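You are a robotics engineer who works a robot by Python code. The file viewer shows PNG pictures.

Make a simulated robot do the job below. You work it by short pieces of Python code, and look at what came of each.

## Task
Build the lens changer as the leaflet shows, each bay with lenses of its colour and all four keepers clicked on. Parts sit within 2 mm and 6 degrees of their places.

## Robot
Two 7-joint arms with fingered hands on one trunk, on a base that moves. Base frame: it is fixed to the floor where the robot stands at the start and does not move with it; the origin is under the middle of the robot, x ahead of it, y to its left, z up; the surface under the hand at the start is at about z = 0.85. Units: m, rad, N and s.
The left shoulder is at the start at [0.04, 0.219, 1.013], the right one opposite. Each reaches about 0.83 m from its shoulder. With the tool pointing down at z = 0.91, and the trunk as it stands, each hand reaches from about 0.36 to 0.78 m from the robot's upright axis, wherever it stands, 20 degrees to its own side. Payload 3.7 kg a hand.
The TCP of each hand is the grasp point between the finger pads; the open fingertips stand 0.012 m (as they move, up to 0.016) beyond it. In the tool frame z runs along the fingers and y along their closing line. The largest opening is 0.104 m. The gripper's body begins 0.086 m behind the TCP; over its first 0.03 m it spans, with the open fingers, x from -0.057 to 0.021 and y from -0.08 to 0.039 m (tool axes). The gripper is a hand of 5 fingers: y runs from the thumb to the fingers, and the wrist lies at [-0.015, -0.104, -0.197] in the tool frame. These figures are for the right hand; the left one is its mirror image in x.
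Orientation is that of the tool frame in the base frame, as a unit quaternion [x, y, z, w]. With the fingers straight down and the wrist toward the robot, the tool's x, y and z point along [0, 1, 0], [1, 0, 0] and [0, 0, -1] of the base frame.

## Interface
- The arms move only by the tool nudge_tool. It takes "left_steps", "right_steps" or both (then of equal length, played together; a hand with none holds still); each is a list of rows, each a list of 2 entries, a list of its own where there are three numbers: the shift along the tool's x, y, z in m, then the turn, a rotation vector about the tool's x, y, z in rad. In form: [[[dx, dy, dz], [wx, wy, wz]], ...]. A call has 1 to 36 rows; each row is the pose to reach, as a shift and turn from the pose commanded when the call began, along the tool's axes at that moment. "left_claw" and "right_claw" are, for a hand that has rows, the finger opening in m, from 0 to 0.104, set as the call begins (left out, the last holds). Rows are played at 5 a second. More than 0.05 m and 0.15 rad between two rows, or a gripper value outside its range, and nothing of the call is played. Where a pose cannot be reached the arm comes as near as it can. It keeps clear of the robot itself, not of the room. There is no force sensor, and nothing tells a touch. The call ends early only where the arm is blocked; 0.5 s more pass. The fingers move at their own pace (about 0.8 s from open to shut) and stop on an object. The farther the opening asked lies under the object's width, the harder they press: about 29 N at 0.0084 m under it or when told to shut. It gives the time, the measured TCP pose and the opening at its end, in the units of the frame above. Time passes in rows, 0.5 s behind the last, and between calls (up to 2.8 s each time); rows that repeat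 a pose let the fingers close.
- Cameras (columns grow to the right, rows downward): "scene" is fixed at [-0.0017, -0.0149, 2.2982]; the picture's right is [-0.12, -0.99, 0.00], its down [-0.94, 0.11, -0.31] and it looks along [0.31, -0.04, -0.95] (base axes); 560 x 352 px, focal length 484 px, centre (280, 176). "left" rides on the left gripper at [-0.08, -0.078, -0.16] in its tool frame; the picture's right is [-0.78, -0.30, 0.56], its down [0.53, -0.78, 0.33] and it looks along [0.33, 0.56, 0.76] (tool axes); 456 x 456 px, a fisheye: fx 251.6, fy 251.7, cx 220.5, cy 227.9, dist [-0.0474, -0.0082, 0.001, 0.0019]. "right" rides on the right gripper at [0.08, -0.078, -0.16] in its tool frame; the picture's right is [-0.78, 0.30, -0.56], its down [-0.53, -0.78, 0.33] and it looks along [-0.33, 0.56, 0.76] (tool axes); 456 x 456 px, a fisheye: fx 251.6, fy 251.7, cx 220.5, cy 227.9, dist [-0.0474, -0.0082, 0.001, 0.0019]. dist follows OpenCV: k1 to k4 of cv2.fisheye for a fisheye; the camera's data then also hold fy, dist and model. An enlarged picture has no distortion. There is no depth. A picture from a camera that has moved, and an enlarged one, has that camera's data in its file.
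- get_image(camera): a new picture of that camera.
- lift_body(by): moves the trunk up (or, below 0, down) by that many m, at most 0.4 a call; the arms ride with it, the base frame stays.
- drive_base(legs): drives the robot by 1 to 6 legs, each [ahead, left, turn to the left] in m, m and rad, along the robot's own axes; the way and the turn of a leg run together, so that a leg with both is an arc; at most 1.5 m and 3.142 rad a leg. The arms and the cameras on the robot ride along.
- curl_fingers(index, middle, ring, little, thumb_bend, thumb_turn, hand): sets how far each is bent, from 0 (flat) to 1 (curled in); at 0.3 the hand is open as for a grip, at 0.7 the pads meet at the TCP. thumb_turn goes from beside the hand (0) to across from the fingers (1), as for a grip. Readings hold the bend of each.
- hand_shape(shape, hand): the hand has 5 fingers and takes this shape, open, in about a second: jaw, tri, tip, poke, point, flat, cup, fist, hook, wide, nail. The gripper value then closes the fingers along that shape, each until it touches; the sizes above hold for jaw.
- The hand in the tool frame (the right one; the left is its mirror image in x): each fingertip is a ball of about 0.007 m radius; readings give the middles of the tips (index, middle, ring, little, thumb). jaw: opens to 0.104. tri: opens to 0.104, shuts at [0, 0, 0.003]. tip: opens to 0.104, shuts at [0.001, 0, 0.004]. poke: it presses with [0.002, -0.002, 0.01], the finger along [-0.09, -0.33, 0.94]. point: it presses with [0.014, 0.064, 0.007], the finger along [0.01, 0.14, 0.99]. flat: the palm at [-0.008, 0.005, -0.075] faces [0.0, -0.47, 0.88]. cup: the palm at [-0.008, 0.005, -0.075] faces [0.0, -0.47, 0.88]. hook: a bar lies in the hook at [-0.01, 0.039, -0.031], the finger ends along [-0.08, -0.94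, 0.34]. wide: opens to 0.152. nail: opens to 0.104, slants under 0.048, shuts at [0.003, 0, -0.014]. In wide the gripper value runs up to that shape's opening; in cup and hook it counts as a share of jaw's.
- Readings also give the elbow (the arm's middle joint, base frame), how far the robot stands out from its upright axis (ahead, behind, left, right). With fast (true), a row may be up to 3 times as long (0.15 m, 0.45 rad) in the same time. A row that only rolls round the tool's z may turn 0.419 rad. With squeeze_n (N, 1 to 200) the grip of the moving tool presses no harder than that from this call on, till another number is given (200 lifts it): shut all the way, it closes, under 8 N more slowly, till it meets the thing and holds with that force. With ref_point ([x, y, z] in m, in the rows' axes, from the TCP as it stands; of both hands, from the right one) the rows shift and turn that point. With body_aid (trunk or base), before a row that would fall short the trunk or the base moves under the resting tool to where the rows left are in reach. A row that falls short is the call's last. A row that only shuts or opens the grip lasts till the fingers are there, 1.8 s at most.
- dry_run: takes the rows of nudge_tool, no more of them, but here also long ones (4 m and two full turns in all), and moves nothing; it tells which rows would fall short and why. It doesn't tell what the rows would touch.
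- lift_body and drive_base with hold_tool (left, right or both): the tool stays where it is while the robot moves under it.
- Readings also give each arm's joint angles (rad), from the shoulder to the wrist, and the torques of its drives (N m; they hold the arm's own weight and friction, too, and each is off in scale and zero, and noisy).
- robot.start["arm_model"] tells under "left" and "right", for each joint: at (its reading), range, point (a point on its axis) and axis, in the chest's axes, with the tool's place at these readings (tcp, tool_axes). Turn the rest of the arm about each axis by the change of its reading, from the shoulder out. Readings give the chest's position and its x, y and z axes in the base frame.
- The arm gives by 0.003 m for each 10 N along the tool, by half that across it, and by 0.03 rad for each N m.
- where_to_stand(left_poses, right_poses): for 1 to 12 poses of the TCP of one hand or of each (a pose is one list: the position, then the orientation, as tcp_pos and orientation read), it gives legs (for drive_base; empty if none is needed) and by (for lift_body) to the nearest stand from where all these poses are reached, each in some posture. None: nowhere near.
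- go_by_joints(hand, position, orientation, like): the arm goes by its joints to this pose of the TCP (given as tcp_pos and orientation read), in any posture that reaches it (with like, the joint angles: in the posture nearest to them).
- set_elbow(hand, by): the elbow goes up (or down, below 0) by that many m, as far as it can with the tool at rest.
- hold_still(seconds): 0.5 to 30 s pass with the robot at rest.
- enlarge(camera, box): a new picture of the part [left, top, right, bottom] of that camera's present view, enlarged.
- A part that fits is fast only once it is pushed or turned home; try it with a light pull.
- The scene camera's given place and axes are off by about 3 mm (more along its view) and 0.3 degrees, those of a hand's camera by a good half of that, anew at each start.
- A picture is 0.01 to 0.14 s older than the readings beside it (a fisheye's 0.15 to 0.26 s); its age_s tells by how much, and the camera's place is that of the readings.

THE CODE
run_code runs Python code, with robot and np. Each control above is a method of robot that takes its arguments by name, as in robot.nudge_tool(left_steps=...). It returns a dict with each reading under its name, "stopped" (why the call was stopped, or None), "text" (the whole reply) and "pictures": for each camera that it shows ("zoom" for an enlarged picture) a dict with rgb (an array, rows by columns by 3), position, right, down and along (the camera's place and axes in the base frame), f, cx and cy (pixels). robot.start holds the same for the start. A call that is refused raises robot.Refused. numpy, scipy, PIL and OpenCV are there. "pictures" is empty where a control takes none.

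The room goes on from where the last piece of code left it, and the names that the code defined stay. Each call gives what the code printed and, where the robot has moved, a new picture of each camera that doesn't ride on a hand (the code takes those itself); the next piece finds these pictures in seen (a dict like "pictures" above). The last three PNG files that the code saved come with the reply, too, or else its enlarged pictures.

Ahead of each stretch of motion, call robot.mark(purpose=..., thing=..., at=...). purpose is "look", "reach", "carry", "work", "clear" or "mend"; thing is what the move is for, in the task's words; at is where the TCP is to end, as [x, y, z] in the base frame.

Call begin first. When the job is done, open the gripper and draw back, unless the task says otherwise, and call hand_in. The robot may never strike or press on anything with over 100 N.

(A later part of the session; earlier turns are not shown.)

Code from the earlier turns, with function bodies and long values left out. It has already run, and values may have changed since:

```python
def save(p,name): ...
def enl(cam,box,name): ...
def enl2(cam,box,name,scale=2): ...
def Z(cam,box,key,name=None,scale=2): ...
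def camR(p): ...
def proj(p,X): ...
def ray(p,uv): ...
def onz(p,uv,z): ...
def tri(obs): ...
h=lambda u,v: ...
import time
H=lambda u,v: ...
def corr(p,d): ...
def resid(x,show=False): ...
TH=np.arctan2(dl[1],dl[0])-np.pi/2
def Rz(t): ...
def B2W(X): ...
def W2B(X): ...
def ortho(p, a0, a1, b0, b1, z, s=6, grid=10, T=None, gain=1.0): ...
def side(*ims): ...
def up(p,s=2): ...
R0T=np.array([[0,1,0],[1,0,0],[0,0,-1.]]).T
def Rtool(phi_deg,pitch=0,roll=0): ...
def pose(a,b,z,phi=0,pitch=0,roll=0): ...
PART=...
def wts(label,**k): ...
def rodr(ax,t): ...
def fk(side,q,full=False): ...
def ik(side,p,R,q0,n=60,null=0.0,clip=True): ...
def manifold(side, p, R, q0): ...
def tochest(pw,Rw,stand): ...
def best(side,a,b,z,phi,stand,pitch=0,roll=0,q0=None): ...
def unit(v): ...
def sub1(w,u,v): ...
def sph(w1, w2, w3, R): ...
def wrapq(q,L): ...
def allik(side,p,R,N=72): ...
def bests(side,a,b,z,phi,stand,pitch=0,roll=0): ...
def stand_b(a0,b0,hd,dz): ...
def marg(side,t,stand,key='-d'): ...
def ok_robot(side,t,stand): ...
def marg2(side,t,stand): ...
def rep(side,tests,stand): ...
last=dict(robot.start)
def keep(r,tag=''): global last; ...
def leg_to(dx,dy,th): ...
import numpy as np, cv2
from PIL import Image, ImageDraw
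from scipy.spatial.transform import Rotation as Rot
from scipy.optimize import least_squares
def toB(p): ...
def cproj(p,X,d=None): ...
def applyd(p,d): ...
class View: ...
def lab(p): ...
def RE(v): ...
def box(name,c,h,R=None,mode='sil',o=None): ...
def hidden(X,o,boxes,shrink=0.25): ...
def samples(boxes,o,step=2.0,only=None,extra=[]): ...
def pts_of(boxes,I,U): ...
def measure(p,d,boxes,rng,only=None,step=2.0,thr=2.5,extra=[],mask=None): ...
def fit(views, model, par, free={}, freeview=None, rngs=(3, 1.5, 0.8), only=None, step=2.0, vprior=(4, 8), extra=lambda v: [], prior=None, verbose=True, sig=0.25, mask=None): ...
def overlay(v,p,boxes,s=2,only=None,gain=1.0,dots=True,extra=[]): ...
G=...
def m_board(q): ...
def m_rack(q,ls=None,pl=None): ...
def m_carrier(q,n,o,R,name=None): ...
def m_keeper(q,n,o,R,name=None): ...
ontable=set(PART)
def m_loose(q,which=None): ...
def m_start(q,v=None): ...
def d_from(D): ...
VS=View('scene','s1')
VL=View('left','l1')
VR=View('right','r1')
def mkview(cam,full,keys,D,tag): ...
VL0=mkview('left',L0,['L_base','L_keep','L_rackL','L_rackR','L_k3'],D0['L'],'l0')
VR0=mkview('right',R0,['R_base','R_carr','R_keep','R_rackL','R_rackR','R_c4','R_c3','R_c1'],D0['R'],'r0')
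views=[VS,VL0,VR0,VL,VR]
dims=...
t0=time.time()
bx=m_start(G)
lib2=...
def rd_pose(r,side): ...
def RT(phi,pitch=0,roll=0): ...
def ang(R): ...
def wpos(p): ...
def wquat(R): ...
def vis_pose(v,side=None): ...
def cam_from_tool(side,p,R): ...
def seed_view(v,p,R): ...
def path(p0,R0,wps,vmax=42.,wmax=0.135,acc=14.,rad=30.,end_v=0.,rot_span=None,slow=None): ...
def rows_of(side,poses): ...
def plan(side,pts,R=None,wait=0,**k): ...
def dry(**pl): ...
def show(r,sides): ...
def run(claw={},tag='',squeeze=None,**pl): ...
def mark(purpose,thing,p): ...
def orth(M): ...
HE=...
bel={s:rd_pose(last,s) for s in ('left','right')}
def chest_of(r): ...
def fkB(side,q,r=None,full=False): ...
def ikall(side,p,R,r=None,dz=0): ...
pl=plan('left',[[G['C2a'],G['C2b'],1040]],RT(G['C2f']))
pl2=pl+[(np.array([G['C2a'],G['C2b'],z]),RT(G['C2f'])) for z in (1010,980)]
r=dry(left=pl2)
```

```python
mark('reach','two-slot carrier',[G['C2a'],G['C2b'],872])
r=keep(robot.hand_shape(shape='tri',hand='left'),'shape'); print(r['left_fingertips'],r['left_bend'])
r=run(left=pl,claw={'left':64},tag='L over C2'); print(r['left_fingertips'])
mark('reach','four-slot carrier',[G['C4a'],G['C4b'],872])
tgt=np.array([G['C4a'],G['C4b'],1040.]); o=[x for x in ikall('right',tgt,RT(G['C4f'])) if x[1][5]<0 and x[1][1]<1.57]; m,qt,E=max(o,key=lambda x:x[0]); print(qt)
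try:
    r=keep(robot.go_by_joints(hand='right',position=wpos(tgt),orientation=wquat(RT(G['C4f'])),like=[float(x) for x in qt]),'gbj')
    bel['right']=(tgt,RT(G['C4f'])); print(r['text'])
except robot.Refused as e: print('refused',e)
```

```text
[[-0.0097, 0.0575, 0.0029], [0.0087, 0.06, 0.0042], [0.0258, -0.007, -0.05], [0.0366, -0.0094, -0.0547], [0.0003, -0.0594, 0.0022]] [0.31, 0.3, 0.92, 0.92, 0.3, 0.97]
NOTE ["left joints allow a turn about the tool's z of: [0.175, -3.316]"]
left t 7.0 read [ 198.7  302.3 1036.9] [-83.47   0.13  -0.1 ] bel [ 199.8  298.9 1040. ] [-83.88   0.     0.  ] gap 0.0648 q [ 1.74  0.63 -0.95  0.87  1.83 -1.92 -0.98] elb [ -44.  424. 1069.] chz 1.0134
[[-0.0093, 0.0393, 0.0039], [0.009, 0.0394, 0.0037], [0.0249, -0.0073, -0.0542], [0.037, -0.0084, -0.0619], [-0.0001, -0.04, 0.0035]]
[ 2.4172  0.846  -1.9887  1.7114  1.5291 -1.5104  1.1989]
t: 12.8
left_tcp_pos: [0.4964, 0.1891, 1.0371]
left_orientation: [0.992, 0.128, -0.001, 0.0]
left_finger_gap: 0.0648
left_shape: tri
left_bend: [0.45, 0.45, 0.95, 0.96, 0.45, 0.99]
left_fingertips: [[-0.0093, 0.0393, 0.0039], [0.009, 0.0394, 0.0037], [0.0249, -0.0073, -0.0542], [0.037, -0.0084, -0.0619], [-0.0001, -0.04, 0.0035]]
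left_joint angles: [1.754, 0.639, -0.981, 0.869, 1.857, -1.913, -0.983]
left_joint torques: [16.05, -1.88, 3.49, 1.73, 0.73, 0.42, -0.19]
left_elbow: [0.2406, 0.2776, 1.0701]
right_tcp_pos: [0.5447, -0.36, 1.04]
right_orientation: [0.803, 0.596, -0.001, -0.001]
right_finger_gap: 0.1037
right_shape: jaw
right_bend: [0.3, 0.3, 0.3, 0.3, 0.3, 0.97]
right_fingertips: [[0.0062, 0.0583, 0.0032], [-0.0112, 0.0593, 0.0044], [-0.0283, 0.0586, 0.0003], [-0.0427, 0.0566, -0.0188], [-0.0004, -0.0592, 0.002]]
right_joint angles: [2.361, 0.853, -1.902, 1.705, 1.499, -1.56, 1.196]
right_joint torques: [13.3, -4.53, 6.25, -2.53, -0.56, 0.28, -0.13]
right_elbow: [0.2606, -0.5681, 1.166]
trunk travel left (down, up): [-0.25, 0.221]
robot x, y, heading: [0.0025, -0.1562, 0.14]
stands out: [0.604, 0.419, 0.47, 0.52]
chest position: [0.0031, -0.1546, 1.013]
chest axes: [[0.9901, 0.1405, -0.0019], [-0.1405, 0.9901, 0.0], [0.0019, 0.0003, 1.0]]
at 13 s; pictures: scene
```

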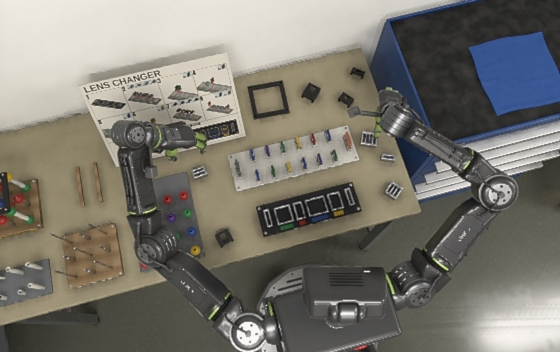

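```python
def m_now(q,v=None): return m_board(q)+m_rack(q)+m_loose(q)
def autotiles(v,spots,maxr=222):
    for c,h_ in spots:
        uv=cproj(v.full,np.array([c],float),v.d)[0]
        if v.cam=='scene' or (np.hypot(*(uv-228))<maxr and uv.min()>8 and uv.max()<448): v.around(c,h_,15)
def hand_boxes(side,p,R,gap=60):
    sx=1 if side=='right' else -1; g=gap/2
    L=[([-2,g+14,-28],[20,13,41]),([0,-g-12,-25],[11,12,37]),([-15,15,-85],[42,45,45]),([0,-45,-80],[24,28,38]),([-15,-60,-160],[50,60,50])]
    return [box('hand',np.array(c)*[sx,1,1],h,R,'occ',p) for c,h in L]
def ownhand(v):
    if v.cam=='scene': return []
    p,R=vis_pose(v); return hand_boxes(v.cam,p,R,v.read[v.cam+'_finger_gap']*1000)
SP=[([0,100,870],55),([0,0,870],55),([0,-100,870],55),([175,130,880],70),([175,0,880],70),([175,-130,880],70),([168,-248,865],40),([93,-287,865],35),([-13,-268,865],40),([199,297,865],40),([-21,268,865],40),([375,-116,865],45),([360,-250,865],75)]
VR2=View('right','r2'); VL2=View('left','l2')
for v in (VR2,VL2):
    autotiles(v,SP); v.d=(VR if v.cam=='right' else VL).d*0
    fit([v],m_now,G,rngs=(7,4,2,1,0.8),step=3,extra=ownhand)
    p,R=vis_pose(v); print('vis',p.round(1),ang(R),'read',rd_pose(last,v.cam)[0].round(1),ang(rd_pose(last,v.cam)[1]),'fk',fkB(v.cam,last[v.cam+'_joint angles'])[0].round(1))
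overlay(VR2,VR2.full,m_now(G),extra=ownhand(VR2)).save('a.png'); overlay(VL2,VL2.full,m_now(G),extra=ownhand(VL2)).save('b.png')
Z('scene',[115,165,235,280],'S_beads','c.png')
```

```text
right r2 n 751 of 834 med|e| 0.10 in.4 0.95 d [ 3.74 -0.13 -1.85 -2.13 -0.95  1.83]
vis [ 172.9 -249.3 1038.2] [-25.02   0.05  -0.13] read [ 168.4 -248.2 1040. ] [-25.01   0.16  -0.02] fk [ 168.6 -246.  1042. ]
left l2 n 3179 of 3449 med|e| 0.15 in.4 0.86 d [-2.76  1.89  2.88 -2.16 -5.2   2.83]
vis [ 199.3  304.4 1041.9] [-83.41  -0.11   0.13] read [ 198.8  302.2 1037.1] [-83.47   0.01  -0.11] fk [ 199.1  303.9 1038.3]
at 13 s; pictures: a.png, b.png, c.png
```

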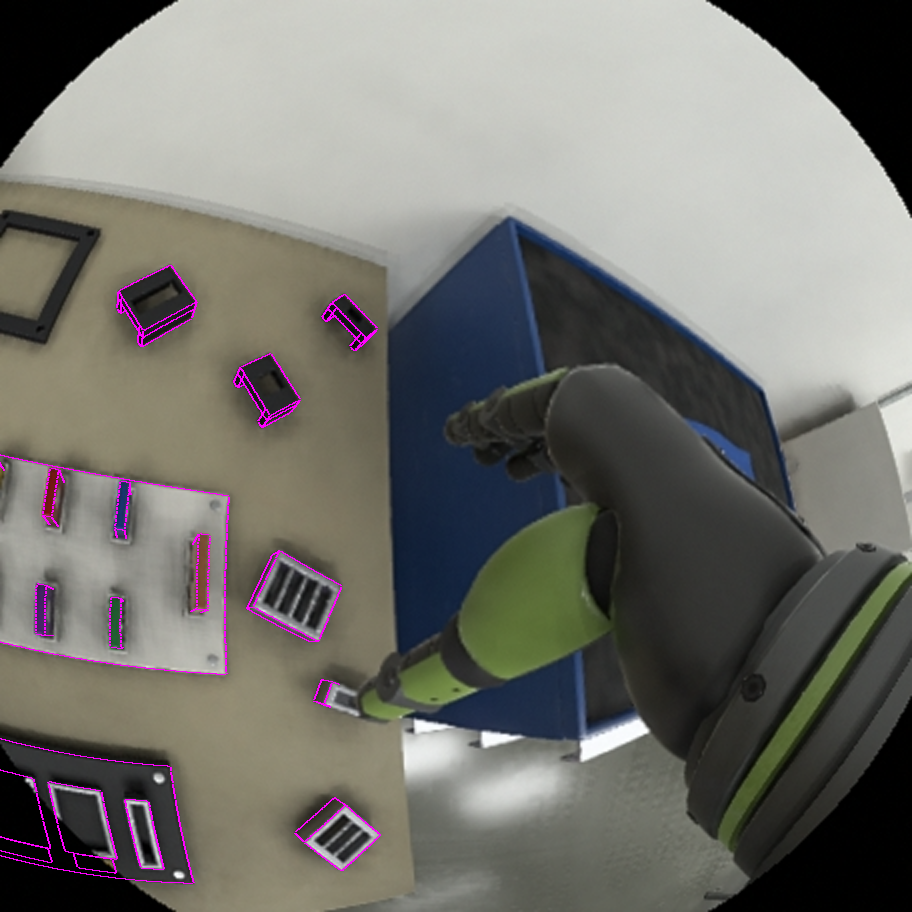

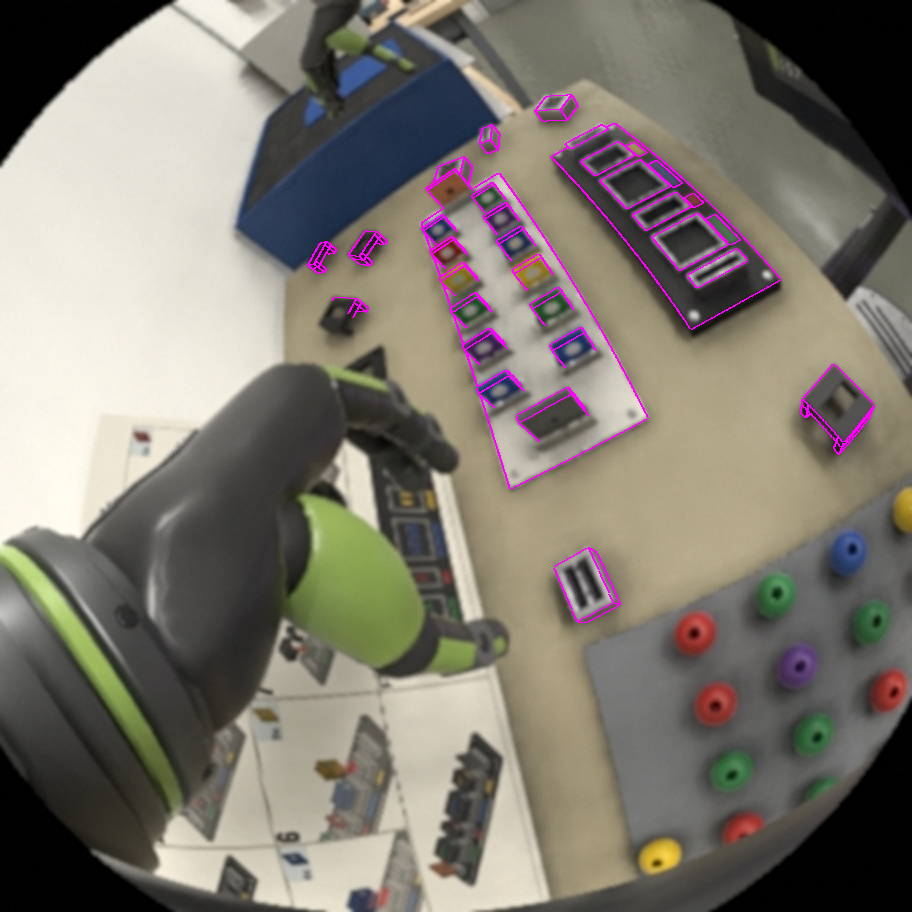

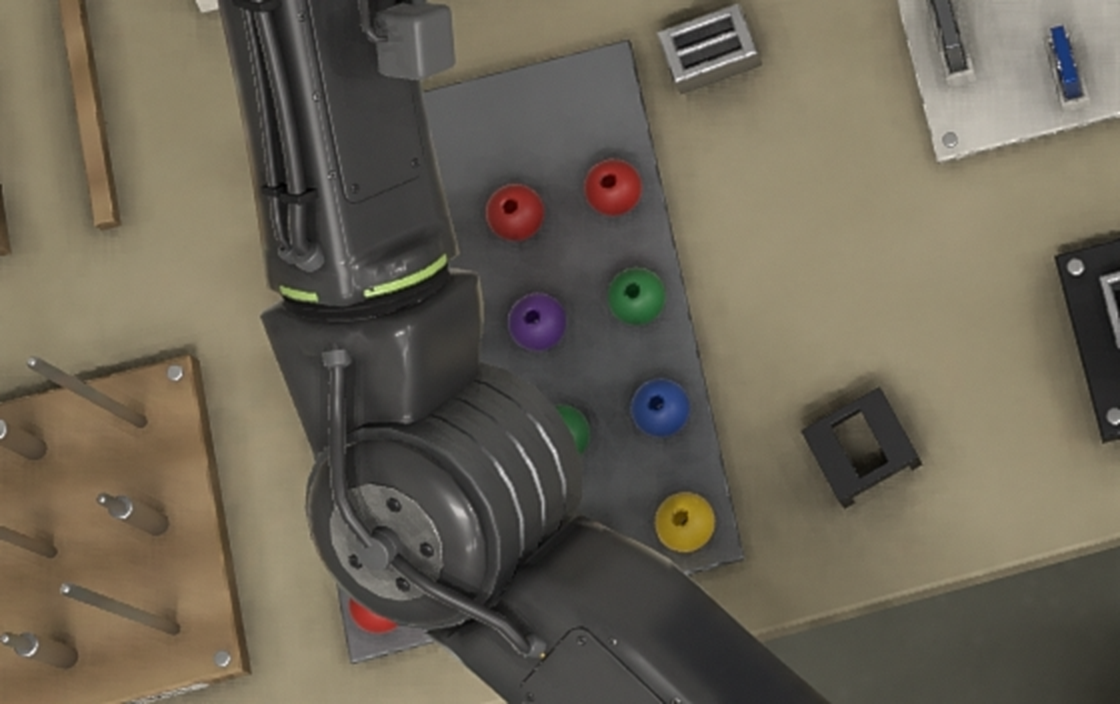

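```python
Mn=orth(np.array([[-.7768,.2955,-.5560],[-.5338,-.7773,.3328],[-.334,.5553,.7616]]))
HE0={'right':(np.array([80,-78,-160.]),Mn),'left':(np.array([-80,-78,-160.]),np.diag([-1,1,1])@Mn@np.diag([-1,1,1]))}
CAL=[VL0,VR0,VL,VR,VL2,VR2]
def calib(show=True,extra=None):
    global HE,WO
    def un(x):
        he={s:(HE0[s][0]+x[6+6*i:9+6*i],HE0[s][1]@Rot.from_rotvec(x[9+6*i:12+6*i]/1000).as_matrix()) for i,s in enumerate(('left','right'))}
        return x[:3],Rot.from_rotvec(x[3:6]/1000).as_matrix(),he
    def res(x,pr=False):
        t,Rw,he=un(x); r=[]
        for v in CAL:
            s=v.cam; c=v.cam_(); R=c['M'].T@he[s][1]; p=c['position']-R@he[s][0]
            Rc=v.full['M'].T@HE0[s][1]; obs=[rd_pose(v.read,s),(v.full['position']-Rc@HE0[s][0],Rc),fkB(s,v.read[s+'_joint angles'],v.read)]
            es=[]
            for (po,Ro),sg in zip(obs,(1.3,1.3,2.0)):
                e=Rw@(po-[0,0,870])+[0,0,870]+t-p; er=Rot.from_matrix(Rw@Ro@R.T).as_rotvec()*1000; r+=list(e/sg)+list(er/sg/1.3); es.append(np.r_[e,er].round(1))
            if pr: print(v.tag,*es)
        r+=list(x[:3]/5)+list(x[3:6]/[0.5,0.5,4])
        for i in range(2): r+=list(x[6+6*i:9+6*i]/2.0)+list(x[9+6*i:12+6*i]/3.)
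        if extra: r+=list(extra(he))
        return np.array(r)
    so=least_squares(res,np.zeros(18)); 
    if show: res(so.x,True)
    t,Rw,HE=un(so.x); WO=(t,Rw); sd=np.sqrt(np.diag(np.linalg.inv(so.jac.T@so.jac)))
    print(so.x.reshape(3,6).round(1)); print(sd.reshape(3,6).round(1))
calib()
for v in (VL2,VR2): bel[v.cam]=vis_pose(v); print(v.cam,bel[v.cam][0].round(1),ang(bel[v.cam][1]))
o=[x for x in ikall('left',[200,299,873],RT(-84)) if x[1][5]<0 and x[1][1]<1.57 and x[0]>0]
for m,q,E in o[::2]: print(round(m,2),q.round(2),(E+[0,0,1.013]).round(3))
```

```text
l0 [ 0.1 -2.2 -1.   1.2  1.4 -0.6] [ 1.1 -0.7  0.6  1.4 -0.5 -0.6] [-1.5  0.  -0.3 -1.   0.1  0.1]
r0 [-0.  -2.5 -0.3  1.1  0.1 -0.6] [ 0.6  0.3 -1.3  0.6  0.6 -0.3] [-1.   0.6  0.1 -1.5 -0.7 -0.7]
l1 [-0.8  0.2 -0.7  0.2 -0.6 -0.4] [ 1.1  1.5  0.6 -0.5 -0.1  1.3] [ 0.3  2.9  0.2 -2.2  1.3  0.8]
r1 [-0.7  0.8  1.1 -2.  -0.7  1. ] [-0.3  0.4  0.6 -1.3 -0.4  1.2] [ 0.3  3.9  1.6 -3.3 -1.5 -0.8]
l2 [-0.8 -0.4 -1.  -0.1  0.2  1.4] [ 1.4 -0.1  0.3  0.4  1.4 -1.3] [-0.4  1.3  0.3 -1.3  1.1  0.4]
r2 [-0.5 -0.5 -0.1  1.9  0.1  0.6] [-0.  -1.1 -0.4  2.  -0.1 -0.4] [-0.3  1.7  1.9  0.4 -0.7 -0.6]
[[ 1.5 -1.5  0.6  0.  -0.1  2.4]
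 [-1.3 -3.2 -2.7  2.2 -3.5 -0.8]
 [ 0.5  1.9  2.6  0.9 -0.3 -1. ]]
[[0.7 0.8 1.4 0.4 0.4 1.5]
 [0.8 0.7 1.4 0.7 0.7 1.6]
 [0.9 0.8 1.4 0.7 0.7 1.6]]
left [ 200.3  301.6 1038.7] [-83.42   0.02  -0.1 ]
right [ 171.  -248.8 1040.7] [-24.91   0.11  -0.12]
0.35 [ 1.33  0.77 -0.89  1.19  1.79 -1.66 -1.04] [0.273 0.431 0.967]
0.44 [ 1.44  0.82 -1.12  1.19  1.93 -1.56 -1.07] [0.267 0.441 0.992]
0.54 [ 1.57  0.85 -1.37  1.19  2.07 -1.47 -1.11] [0.263 0.447 1.017]
0.62 [ 1.72  0.86 -1.62  1.19  2.22 -1.39 -1.16] [0.259 0.449 1.044]
0.48 [ 1.86  0.84 -1.88  1.19  2.38 -1.31 -1.23] [0.257 0.445 1.07 ]
0.32 [ 1.98  0.81 -2.12  1.19  2.55 -1.25 -1.32] [0.256 0.438 1.096]
0.14 [ 2.09  0.75 -2.34  1.19  2.72 -1.2  -1.41] [0.257 0.426 1.12 ]
0.05 [ 2.16 -0.03  2.52  1.19 -2.01 -1.51 -2.22] [0.312 0.223 1.176]
0.2 [ 2.1  -0.1   2.37  1.19 -1.87 -1.61 -2.26] [0.32  0.203 1.161]
0.24 [ 2.03 -0.16  2.21  1.19 -1.73 -1.7  -2.28] [0.328 0.185 1.142]
0.19 [ 1.95 -0.21  2.05  1.19 -1.59 -1.81 -2.29] [0.335 0.171 1.12 ]
0.1 [ 1.86 -0.25  1.88  1.19 -1.44 -1.91 -2.29] [0.341 0.161 1.096]
0.0 [ 1.76 -0.27  1.71  1.19 -1.29 -2.01 -2.26] [0.345 0.155 1.07 ]
0.09 [ 1.14  0.59 -0.41  1.19  1.43 -1.91 -1.03] [0.292 0.39  0.918]
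0.19 [ 1.2   0.67 -0.59  1.19  1.58 -1.81 -1.02] [0.284 0.409 0.936]
0.3 [ 1.28  0.74 -0.79  1.19  1.72 -1.71 -1.03] [0.277 0.425 0.956]
at 13 s; pictures: none, as the robot has not moved
```

```python
mark('reach','two-slot carrier',[G['C2a'],G['C2b'],872.5])
pl=plan('left',[[G['C2a'],G['C2b'],905]],RT(G['C2f']))
r=run(left=pl,tag='L hover C2')
def look(side,spots,model=None,tag='',rngs=(4,2,1,0.8),free={},par=None,cal=True,only=None,setbel=True,step=2.5,**k):
    v=View(side,tag); seed_view(v,*bel[side]); autotiles(v,spots)
    fit([v],model or m_now,G if par is None else par,free=free,rngs=rngs,step=step,extra=ownhand,only=only,**k)
    p,R=vis_pose(v); print('vis',p.round(2),ang(R),'vis-bel',(p-bel[side][0]).round(2),(Rot.from_matrix(R@bel[side][1].T).as_rotvec()*57.3).round(2))
    if cal: CAL.append(v)
    if setbel: bel[side]=(p,R)
    return v
v=look('left',SP,tag='l3',free={'C2a':1,'C2b':1,'C2f':1})
overlay(v,v.full,m_now(G),extra=ownhand(v)).save('a.png')
p=v.around([G['C2a'],G['C2b'],885],45,25); overlay(v,p,m_now(G)).save('b.png')
```

```text
NOTE ["left joints allow a turn about the tool's z of: [0.698, -4.014]"]
left t 14.5 read [199.9 298.7 903.5] [-84.04   0.13  -0.1 ] bel [199.8 298.9 905. ] [-83.88  -0.     0.  ] gap 0.0648 q [ 1.43  0.78 -0.97  1.16  1.85 -1.68 -1.02] elb [-64. 463. 990.] chz 1.0135
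left l3 n 4587 of 4940 med|e| 0.22 in.4 0.72 d [-2.13  2.41  5.8  -1.27 -2.03  1.86]
C2a=200.01(0.29) C2b=299.12(0.25) C2f=-83.94(0.77)
vis [200.22 298.92 906.96] [-83.9    0.06  -0.15] vis-bel [0.44 0.   1.96] [ 0.05  0.16 -0.02]
at 15 s; pictures: scene, a.png, b.png
```

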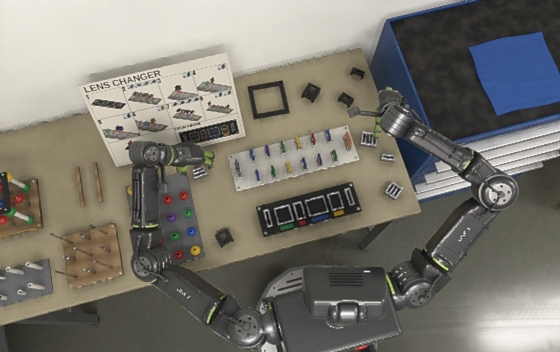

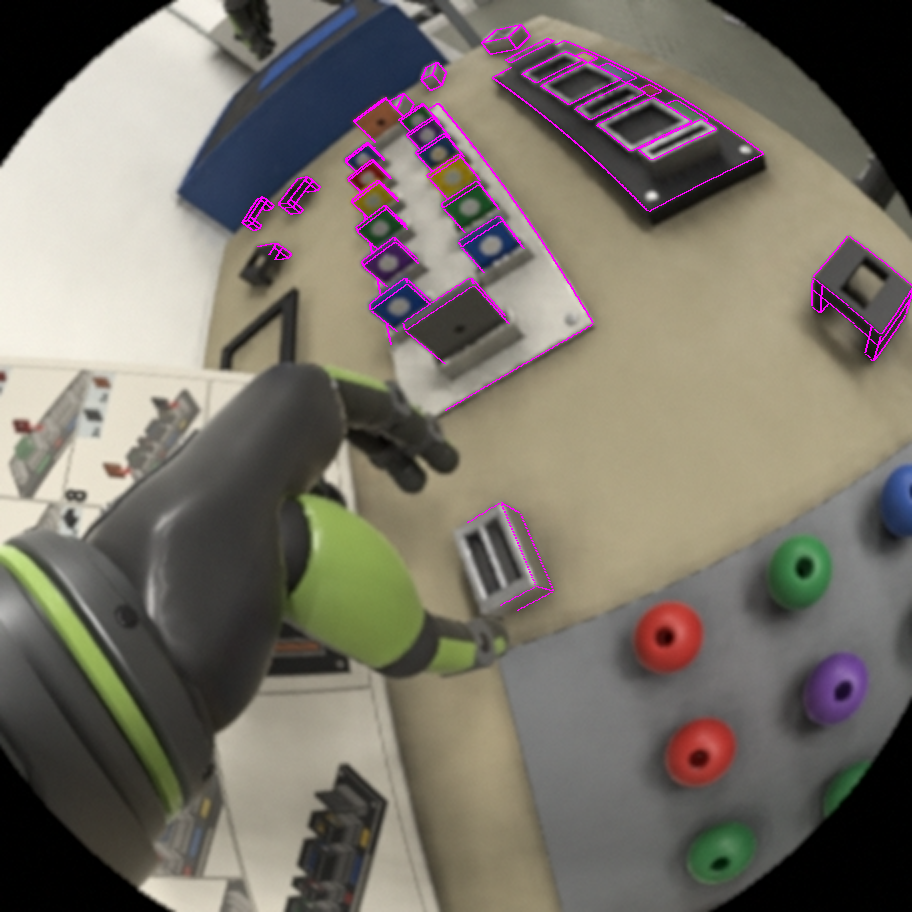

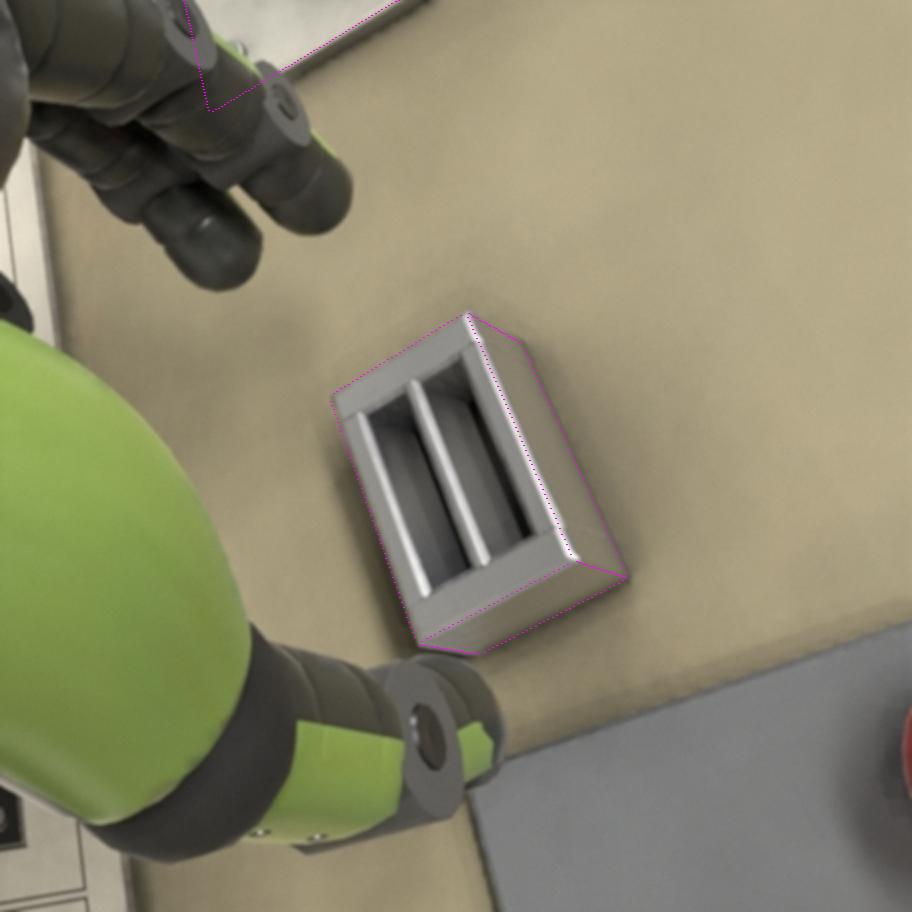

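```python
VL3=v
views=[VS,VL0,VR0,VL,VR,VL2,VR2,VL3]
t0=time.time()
fit(views,m_start,G,free={**{k:1.0 for k in dims},**{n+s:2 for n in PART for s in 'abf'}},rngs=(1.2,0.8),step=5,extra=ownhand,prior=lambda q,D:[(q['la0']+q['la1']+74.0)/0.5,(q['b3']+q['w1']+q['pitch']+q['b2']-q['w1']-q['pitch']/2)/0.05])
print(time.time()-t0)
calib()
def drawtips(im,v,p,s=2,r=7,read=None,side=None,pose=None):
    side=side or v.cam; pt,R=pose or vis_pose(v,side); d=ImageDraw.Draw(im); o=p['position']+v.d[:3]
    for t in (read or v.read)[side+'_fingertips']:
        c=pt+R@(np.array(t)*1000); w=unit(c-o); e1=unit(np.cross(w,[0,0,1])); e2=np.cross(w,e1)
        X=[c+r*(np.cos(a)*e1+np.sin(a)*e2) for a in np.linspace(0,6.28,60)]
        for u in (cproj(p,np.array(X),v.d)+.5)*s-.5: d.ellipse([u[0]-1,u[1]-1,u[0]+1,u[1]+1],fill=(0,255,255))
    return im
print(vis_pose(VL3)[0])
drawtips(overlay(VL3,VL3.tiles[-1],m_now(G)),VL3,VL3.tiles[-1]).save('a.png')
vr=View('right','r2b'); vr.d=VR2.d.copy(); pr,Rr=vis_pose(VR2); p=vr.around(pr,[65,45],15); drawtips(up(p),vr,p).save('b.png')
```

```text
scene s1 n 1948 of 2239 med|e| 0.08 in.4 0.96 d [ 1.62 -0.38  6.59  5.55  4.84 -4.  ]
left l0 n 1324 of 1429 med|e| 0.18 in.4 0.79 d [-2.9  -1.75  3.05  2.45 -1.99  2.15]
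right r0 n 1670 of 1759 med|e| 0.10 in.4 0.90 d [ 2.93 -1.98 -0.65  0.04 -1.39  1.73]
left l1 n 1379 of 1493 med|e| 0.15 in.4 0.84 d [-2.71 -4.24  2.7   4.04 -2.02  0.13]
right r1 n 850 of 893 med|e| 0.09 in.4 0.92 d [ 4.58 -2.01 -2.16  2.16  0.16  0.3 ]
left l2 n 2003 of 2132 med|e| 0.09 in.4 0.94 d [-2.53  1.47  2.86 -2.13 -4.72  2.61]
right r2 n 481 of 529 med|e| 0.10 in.4 0.95 d [ 3.82 -0.02 -1.92 -2.45 -0.55  1.73]
left l3 n 2461 of 2633 med|e| 0.16 in.4 0.85 d [-2.06  2.32  6.18 -0.95 -1.87  1.56]
Ba=47.47(0.03) Bb=154.68(0.06) Ra=61.86(0.05) Rb=199.95(0.06) ra=174.96(0.04) rb=0.01(0.04) ry=-0.00(0.01) zb=867.25(0.09) fh=7.98(0.06) eh=17.71(0.08) fa=26.54(0.03) b3=79.07(0.04) b1=30.08(0.05) b4=-24.49(0.06) b2=-84.54(0.04) w1=13.58(0.04) pitch=10.99(0.02) be=128.13(0.04) ew=8.11(0.06) ea=26.58(0.06) la0=-31.03(0.03) la1=-43.23(0.03) l3=79.00(0.08) l1=30.02(0.07) l4=-24.53(0.07) l2=-84.57(0.08) lw3=20.14(0.07) lw1=9.18(0.06) lw4=25.66(0.06) lw2=14.68(0.07) zr=858.52(0.09) zl=894.82(0.06) lw=14.73(0.02) lt=3.26(0.02) zp=908.98(0.08) pw=21.84(0.04) pt=3.38(0.03) pb=177.95(0.04) ca=21.72(0.03) cb=8.64(0.04) ch=20.87(0.08) kh=23.42(0.06) ka=21.84(0.02) kb=8.86(0.03) kleg=6.01(0.05) ktop=9.55(0.09) C4a=168.58(0.07) C4b=-248.31(0.09) C4f=-25.20(0.13) C1a=93.33(0.07) C1b=-286.73(0.11) C1f=66.39(0.18) C3a=-13.05(0.06) C3b=-267.86(0.09) C3f=-51.35(0.17) C2a=199.79(0.14) C2b=298.98(0.14) C2f=-84.12(0.41) K3a=-21.86(0.08) K3b=269.69(0.09) K3f=-75.04(0.15) K4a=375.95(0.10) K4b=-116.15(0.08) K4f=44.94(0.08) K2a=320.79(0.09) K2b=-219.51(0.09) K2f=38.47(0.12) K1a=405.62(0.11) K1b=-287.34(0.12) K1f=50.53(0.16)
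45.75958752632141
l0 [ 0.1 -2.2 -0.4  0.6  1.3 -0.7] [ 1.1 -0.6  1.2  0.7 -0.6 -0.7] [-1.5  0.1  0.3 -1.7  0.1 -0. ]
r0 [-0.  -2.4 -0.3  0.9  0.2 -0.7] [ 0.6  0.3 -1.3  0.4  0.7 -0.3] [-1.   0.6  0.1 -1.7 -0.6 -0.8]
l1 [-0.8  0.1  0.   0.2 -0.7 -0.4] [ 1.1  1.4  1.3 -0.5 -0.1  1.3] [ 0.3  2.8  0.9 -2.2  1.3  0.8]
r1 [-0.8  0.9  1.  -2.4 -1.1  0.9] [-0.4  0.5  0.5 -1.6 -0.8  1.1] [ 0.2  4.   1.5 -3.7 -1.8 -0.9]
l2 [-1.1  0.  -0.1  0.1  0.1  1.4] [ 1.1  0.3  1.2  0.5  1.3 -1.2] [-0.7  1.7  1.2 -1.2  1.   0.5]
r2 [-0.6 -0.6  0.1  2.5  0.1  0.7] [-0.1 -1.2 -0.2  2.6 -0.1 -0.3] [-0.4  1.5  2.   1.1 -0.7 -0.5]
l3 [ 0.2 -1.1 -2.4  1.1 -0.6 -0. ] [ 1.1 -0.5 -1.8 -0.7 -1.5 -0.2] [-1.3  1.6 -3.1 -0.6  1.6  1.1]
[[ 1.5 -1.4  1.   0.3  0.1  2.5]
 [-1.4 -3.2 -3.1  2.3 -3.3 -1.1]
 [ 0.4  1.9  2.9  0.7 -0.3 -1.1]]
[[0.6 0.7 1.4 0.4 0.4 1.5]
 [0.7 0.6 1.4 0.6 0.6 1.6]
 [0.8 0.8 1.4 0.7 0.7 1.6]]
[200.3638 298.8968 906.9822]
at 15 s; pictures: a.png, b.png
```

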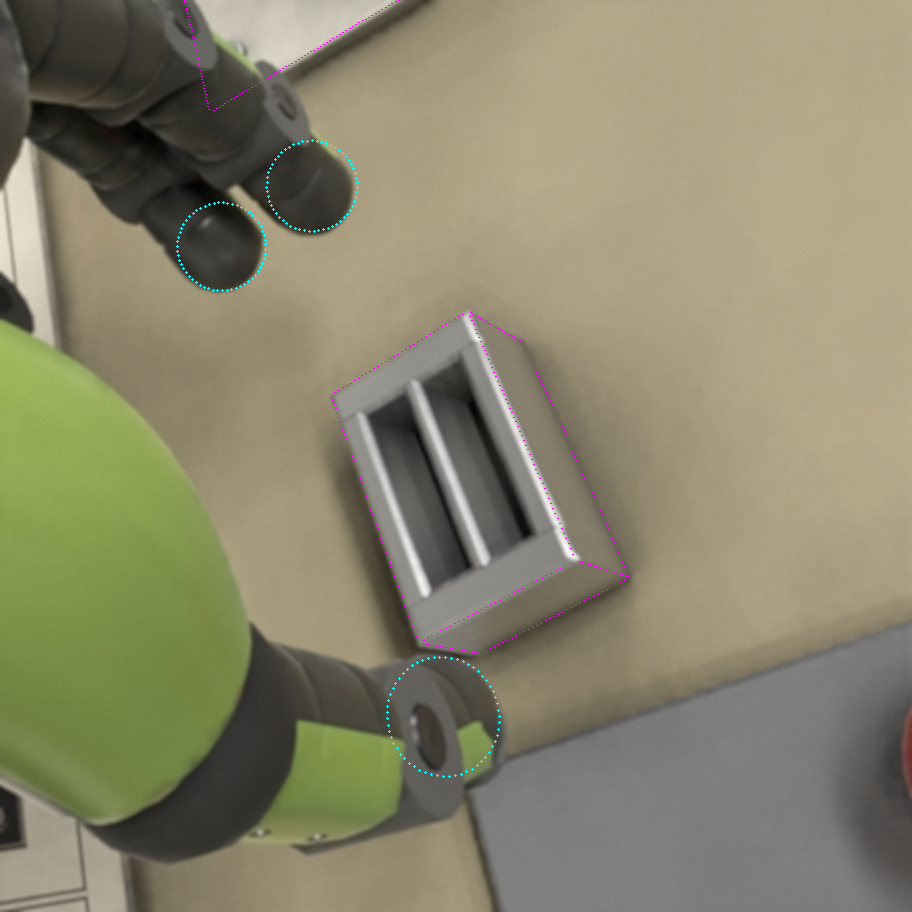

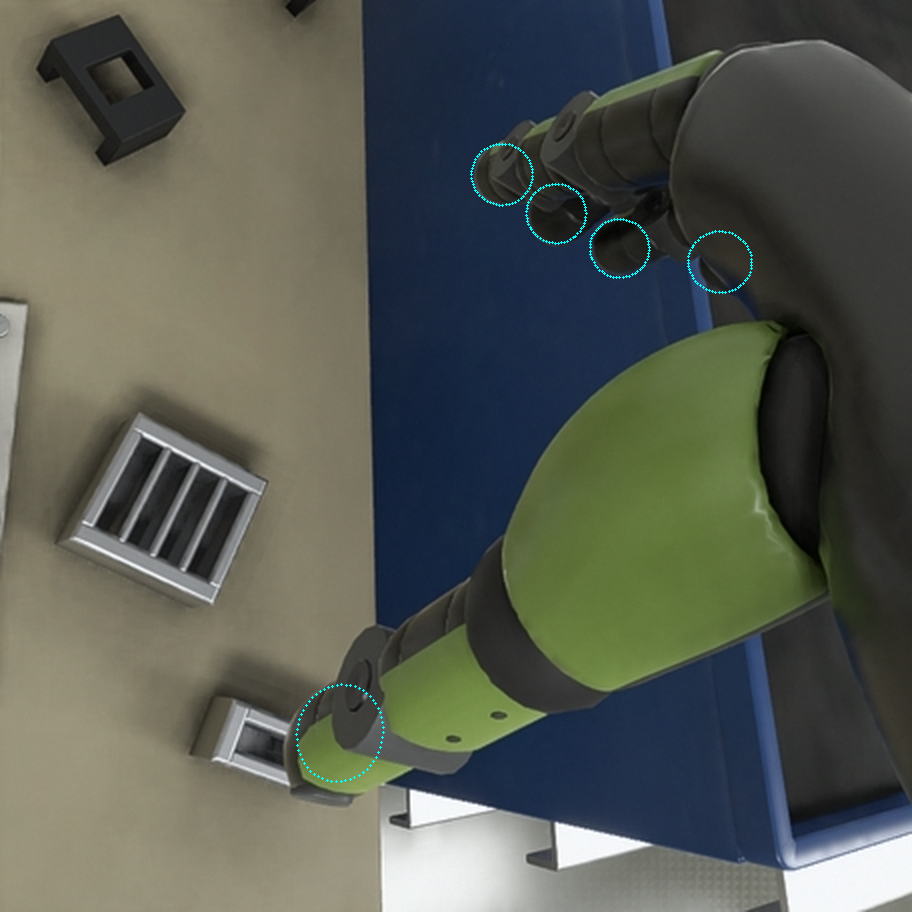

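```python
bel['left']=vis_pose(VL3)
pl=plan('left',[[G['C2a'],G['C2b'],873.8]],RT(G['C2f']),vmax=12,acc=6)
r=run(left=pl,tag='L at C2')
r=run(left=[bel['left']],claw={'left':0},squeeze=20,tag='L grip C2'); print(r['left_fingertips'],r['left_bend'])
v=look('left',SP[:1]+SP[3:5]+SP[9:11],tag='l4',model=lambda q,v:m_board(q)+m_rack(q)+m_loose(q,ontable-{'C2'}))
p=v.around([G['C2a'],G['C2b'],875],40,20); drawtips(overlay(v,p,m_now(G)),v,p).save('b.png')
```

```text
NOTE ["left joints allow a turn about the tool's z of: [0.698, -4.189]"]
left t 15.8 read [199.2 300.  871. ] [-84.51  -0.14   0.21] bel [199.8 299.  873.8] [-84.12   0.     0.  ] gap 0.0648 q [ 1.35  0.8  -0.96  1.18  1.84 -1.63 -1.07] elb [-70. 468. 976.] chz 1.0135
NOTE ["left joints allow a turn about the tool's z of: [0.698, -4.189]"]
left t 17.7 read [199.1 299.9 871. ] [-84.51  -0.14   0.21] bel [199.8 299.  873.8] [-84.12   0.     0.  ] gap 0.0362 q [ 1.35  0.8  -0.96  1.18  1.84 -1.63 -1.07] elb [-70. 468. 976.] chz 1.0135
[[-0.0084, 0.0256, 0.0038], [0.0091, 0.0252, 0.0039], [0.025, -0.0073, -0.0602], [0.0359, -0.0079, -0.0665], [-0.0004, -0.028, 0.0027]] [0.56, 0.57, 0.98, 1.0, 0.55, 1.0]
left l4 n 1392 of 1746 med|e| 0.27 in.4 0.61 d [ 1.52  1.89  4.13 -4.14 11.38  1.89]
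vis [201.19 299.98 870.17] [-84.37  -0.13  -0.62] vis-bel [ 1.4   1.   -3.63] [-0.19  0.6  -0.24]
at 18 s; pictures: scene, b.png
```

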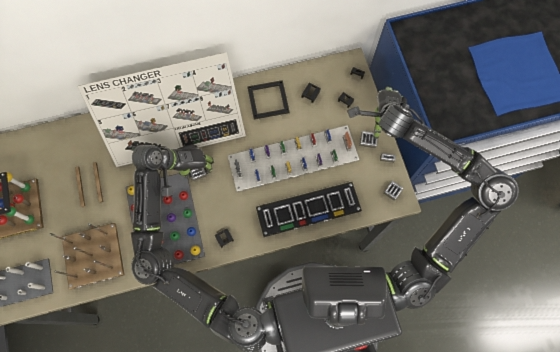

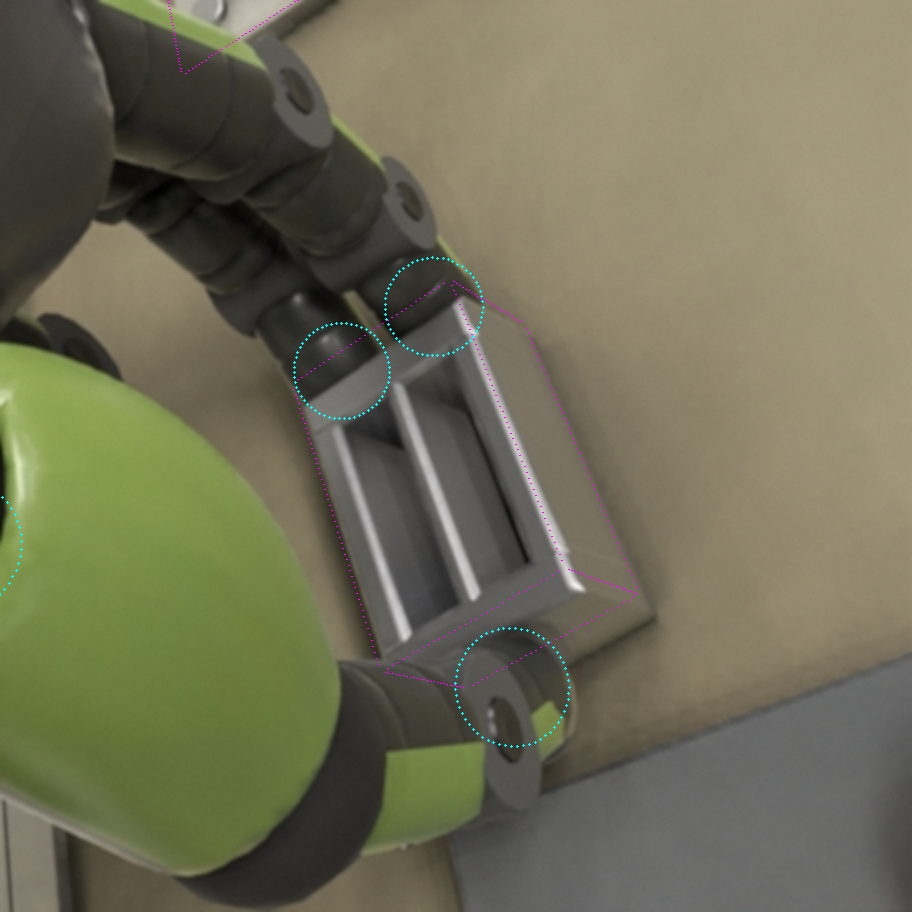

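```python
CAL.pop(); bel['left']=(np.array([G['C2a'],G['C2b'],872.8]),RT(G['C2f']))
mark('carry','two-slot carrier',[0,G['b2'],886])
p0=bel['left'][0]
pl=plan('left',[[p0[0],p0[1],950],[2,G['b2'],950],[2,G['b2'],903]],RT(0),rad=50,rot_span=(1,2)); print(len(pl))
d=dry(left=pl)
if d['text'].startswith('every'):
    r=run(left=pl,tag='L over bay2'); print(r['left_fingertips'])
```

```text
19
dry: every row is in reach
left fingertips at the last pose, as now bent (base frame): [[0.379, -0.225, 0.896], [0.377, -0.208, 0.896], [0.343, -0.197, 0.96], [0.34, -0.186, 0.967], [0.326, -0.224, 0.897]]
NOTE ["left joints allow a turn about the tool's z of: [3.84, -1.222]"]
left t 22.5 read [ -1.9 -83.6 900.1] [-0.64  0.16  0.01] bel [  2.  -84.5 903. ] [0. 0. 0.] gap 0.0358 q [ 2.   -0.07 -1.58  1.94  1.36 -1.65  1.99] elb [ -16.  207. 1142.] chz 1.0131
[[-0.0084, 0.0256, 0.0038], [0.0106, 0.0237, 0.004], [0.0246, -0.0039, -0.0662], [0.0369, -0.0045, -0.0714], [-0.0004, -0.028, 0.0027]]
at 23 s; pictures: scene
```

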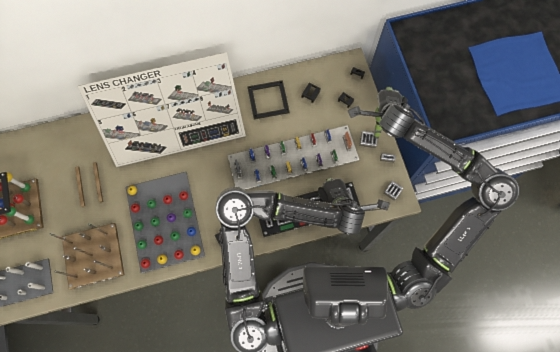

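```python
lib3=r'''
def seg_ray_dist(X,o,A,B):
    # distance between segments X->o and A->B
    d1=o-X; d2=B-A; r=X-A; a=(d1*d1).sum(1); e=d2@d2; f=r@d2; c=(d1*r).sum(1); b=d1@d2
    s=np.clip((b*f-c*e)/np.maximum(a*e-b*b,1e-9),0,1); t=np.clip((b*s+f)/e,0,1); s=np.clip((b*t-c)/a,0,1)
    return np.linalg.norm(X+d1*s[:,None]-(A+d2*t[:,None]),axis=1)
def capsules(side,read,pose):
    p,R=pose; sx=1 if side=='right' else -1; T=np.array(read[side+'_fingertips'])*1000; m=np.array([sx,1,1]); C_=[]
    th=T[4]; k1=np.array([0,th[1]*0.55-33,-38]); k2=np.array([-2,th[1]*0.2-42,-72])
    C_+=[(th,th+[0,-5,-14],9.5),(th+[0,-5,-14],k1*m,12.5),(k1*m+[0,0,-15],k2*m,20),(np.array([-12,-35,-95])*m,np.array([-12,-60,-160])*m,40),(np.array([-15,25,-85])*m,np.array([-15,-20,-105])*m,33)]
    for i in range(4):
        t=T[i]
        if t[2]>-25:
            j=np.array([t[0],t[1]*0.7+28,-32]); C_+=[(t,j,8.5),(j,np.array([t[0]-4*sx,38,-72]),11)]
        else: C_+=[(t,np.array([t[0],30,-35]),10)]
    return [(p+R@a,p+R@b,r) for a,b,r in C_]
OTHER={}
def handmask(v):
    caps=[]
    if v.cam!='scene': caps+=capsules(v.cam,v.read,vis_pose(v))
    for s in getattr(v,'others',[]): caps+=capsules(s,v.read,bel[s])
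    def f(X,o):
        h=np.zeros(len(X),bool)
        for A,B,r in caps: h|=seg_ray_dist(X,o,A,B)<r
        return h
    return f
def showobs(v,p,boxes,s=2,gain=1.0,only=None):
    im=overlay(v,p,boxes,s,only=only,gain=gain); d=ImageDraw.Draw(im)
    for m in v.obs:
        if m['p'] is p:
            for u,e in zip((m['uv']+.5)*s-.5,m['e']): d.ellipse([u[0]-1.5,u[1]-1.5,u[0]+1.5,u[1]+1.5],fill=(0,255,0) if abs(e)<.3 else (255,0,0))
    return im
def look(side,spots,model=None,tag='',rngs=(3.5,2,1,0.7),free={},par=None,cal=True,only=None,setbel=True,step=2.5,vprior=(2.5,5),**k):
    v=View(side,tag); seed_view(v,*bel[side]); autotiles(v,spots)
    fit([v],model or m_now,G if par is None else par,free=free,rngs=rngs,step=step,mask=handmask,only=only,vprior=vprior,**k)
    p,R=vis_pose(v); print('vis',p.round(2),ang(R),'vis-bel',(p-bel[side][0]).round(2),(Rot.from_matrix(R@bel[side][1].T).as_rotvec()*57.3).round(2))
    if cal: CAL.append(v)
    if setbel: bel[side]=(p,R)
    return v
def heldpose(q,pose):
    # part frame relative to a level frame at the TCP (a along tool y, b along tool x, z up)
    p,R=pose; F=R@R0T.T; Rr=F@RE([q['hf'],q['hp'],q['hr']])
    return p+F@np.array([q['ha'],q['hb'],q['hz']]),Rr
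'''
open('lib3.py','w').write(lib3); exec(lib3)
ontable.discard('C2'); placed={}
def m_part(q,name,top,R,nm=None):
    k=name[0]
    if k=='C': return m_carrier(q,int(name[1]),top-R@[0,0,q['ch']],R,nm)
    if k=='K': return m_keeper(q,int(name[1]),top-R@[0,0,q['kh']],R,nm)
    if k=='L': h=q['zl']-q['zr']; return [box(nm or name,[0,0,-h/2],[q['lw'],q['lt'],h/2],R,'sil:c',top)]
    if k=='P': h=q['zp']-q['zr']; return [box(nm or name,[0,0,-h/2],[q['pw'],q['pt'],h/2],R,'sil',top)]
def m_placed(q):
    B=[]
    for n in placed: B+=m_part(q,n,np.array([q[n+'A'],q[n+'B'],q[n+'Z']]),RE([q[n+'F'],q.get(n+'P',0),q.get(n+'R',0)]))
    return B
def m_now(q,v=None): return m_board(q)+m_rack(q)+m_loose(q)+m_placed(q)
def m_held(name,pose_fn):
    return lambda q,v: m_now(q)+m_part(q,name,*heldpose(q,pose_fn(v)),nm='held')
G.update(ha=-1.5,hb=0,hz=874.9-872.5,hf=0,hp=0,hr=0)
SPB=[([0,79,870],40),([0,5,870],45),([0,-85,875],45),([0,-125,875],40),([140,-25,880],50),([140,-125,880],50),([-13,-268,865],40)]
v=look('left',SPB,tag='l5',model=m_held('C2',vis_pose),only=lambda n:not n.startswith('held'))
pt=v.around(bel['left'][0]+[0,0,-8],36,18)
pose=vis_pose(v); mh=m_held('C2',lambda v:pose)
fit([v],mh,G,free=dict(ha=2,hb=2,hz=1,hf=3,hp=2,hr=2),freeview=[],rngs=(3,1.5,0.8),only=lambda n:n.startswith('held'),mask=handmask,step=1.5)
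drawtips(showobs(v,pt,mh(G,v)),v,pt).save('b.png'); overlay(v,v.full,mh(G,v)).save('a.png')
top,Rp=heldpose(G,pose); print(top,top-Rp@[0,0,G['ch']],Rot.from_matrix(Rp).as_euler('ZYX',degrees=True))
```

```text
left l5 n 698 of 715 med|e| 0.11 in.4 0.93 d [-2.07 -3.29  4.27  1.44 -2.44  0.36]
vis [  0.39 -83.02 901.21] [-0.42  0.09  0.03] vis-bel [-1.61  1.52 -1.79] [ 0.03  0.09 -0.42]
left l5 n 261 of 273 med|e| 0.07 in.4 0.91 d [-2.07 -3.29  4.27  1.44 -2.44  0.36]
ha=-3.93(0.22) hb=-2.02(0.25) hz=4.69(0.31) hf=0.70(0.36) hp=-2.78(0.86) hr=-1.88(0.72)
[ -3.551  -85.0102 905.9108] [ -2.5704 -85.6775 885.0756] [ 0.2762 -2.6858 -1.8454]
at 23 s; pictures: b.png, a.png
```

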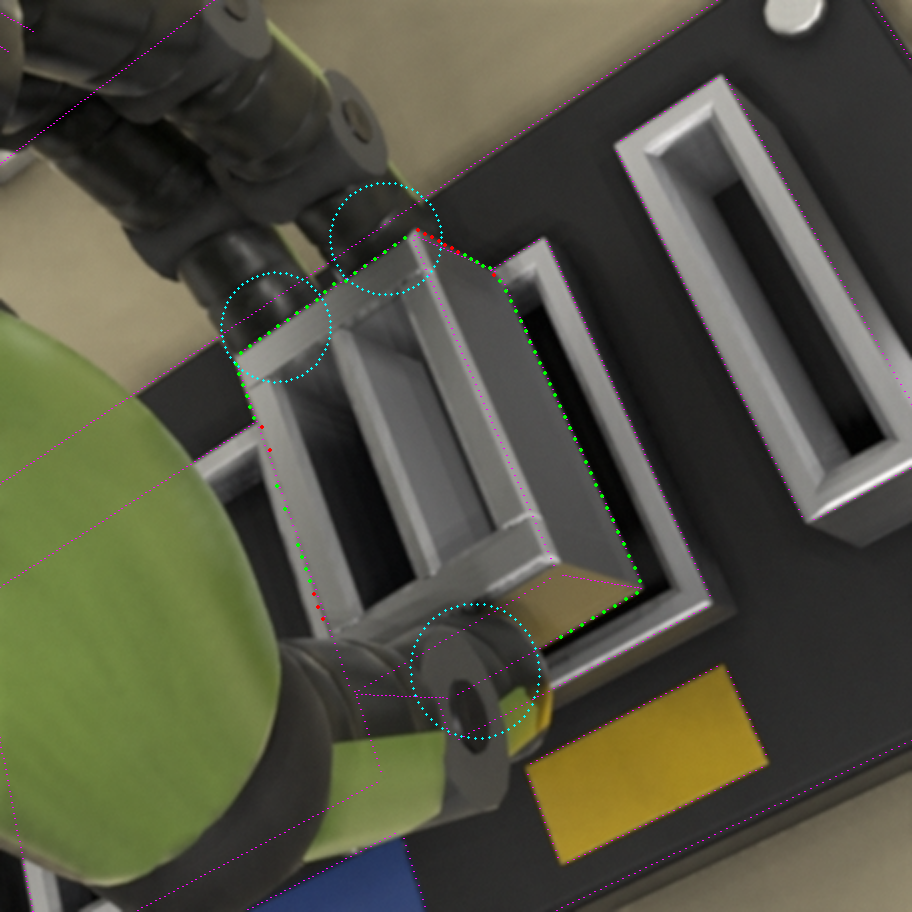

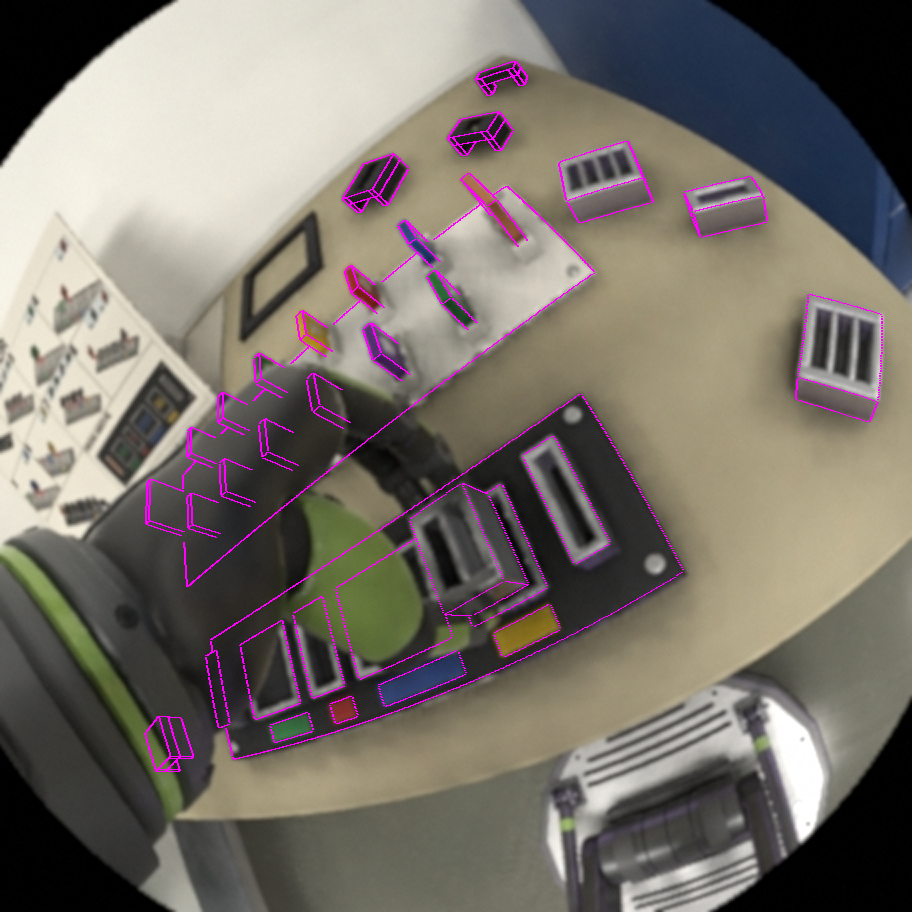

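```python
VL5=v
def m_carrier(q,n,o,R,name=None,mode=None):
    return [box(name or 'C%d'%n,[0,0,q['ch']/2],[q['ca'],q['cb']+(n-1)*q['pitch']/2,q['ch']/2],R,mode or ('all' if name=='held' else 'sil'),o)]
vr=View('right','r2c'); vr.d=VR2.d.copy(); vr.others=['left']; pr=vr.around([0,-90,885],45,25)
G.update(ha=-2.,hb=-0.7,hz=3.0,hf=0,hp=0,hr=0)
fit([VL5],mh,G,free=dict(ha=2,hb=2,hz=1,hf=3,hp=2,hr=2),freeview=[],rngs=(2,1.2,0.8),only=lambda n:n.startswith('held'),mask=handmask,step=1.5)
drawtips(showobs(VL5,pt,mh(G,v)),VL5,pt).save('b.png'); drawtips(overlay(vr,pr,mh(G,vr)),vr,pr,side='left',pose=pose).save('a.png')
top,Rp=heldpose(G,pose); print(top,top-Rp@[0,0,G['ch']],Rot.from_matrix(Rp).as_euler('ZYX',degrees=True))
```

```text
left l5 n 401 of 415 med|e| 0.05 in.4 0.87 d [-2.07 -3.29  4.27  1.44 -2.44  0.36]
ha=-3.15(0.16) hb=-2.71(0.14) hz=4.85(0.34) hf=1.85(0.15) hp=0.73(0.35) hr=0.42(0.18)
[ -2.7769 -85.7062 906.0726] [ -3.0812 -85.5489 885.2064] [1.4349 0.8245 0.4527]
at 23 s; pictures: b.png, a.png
```

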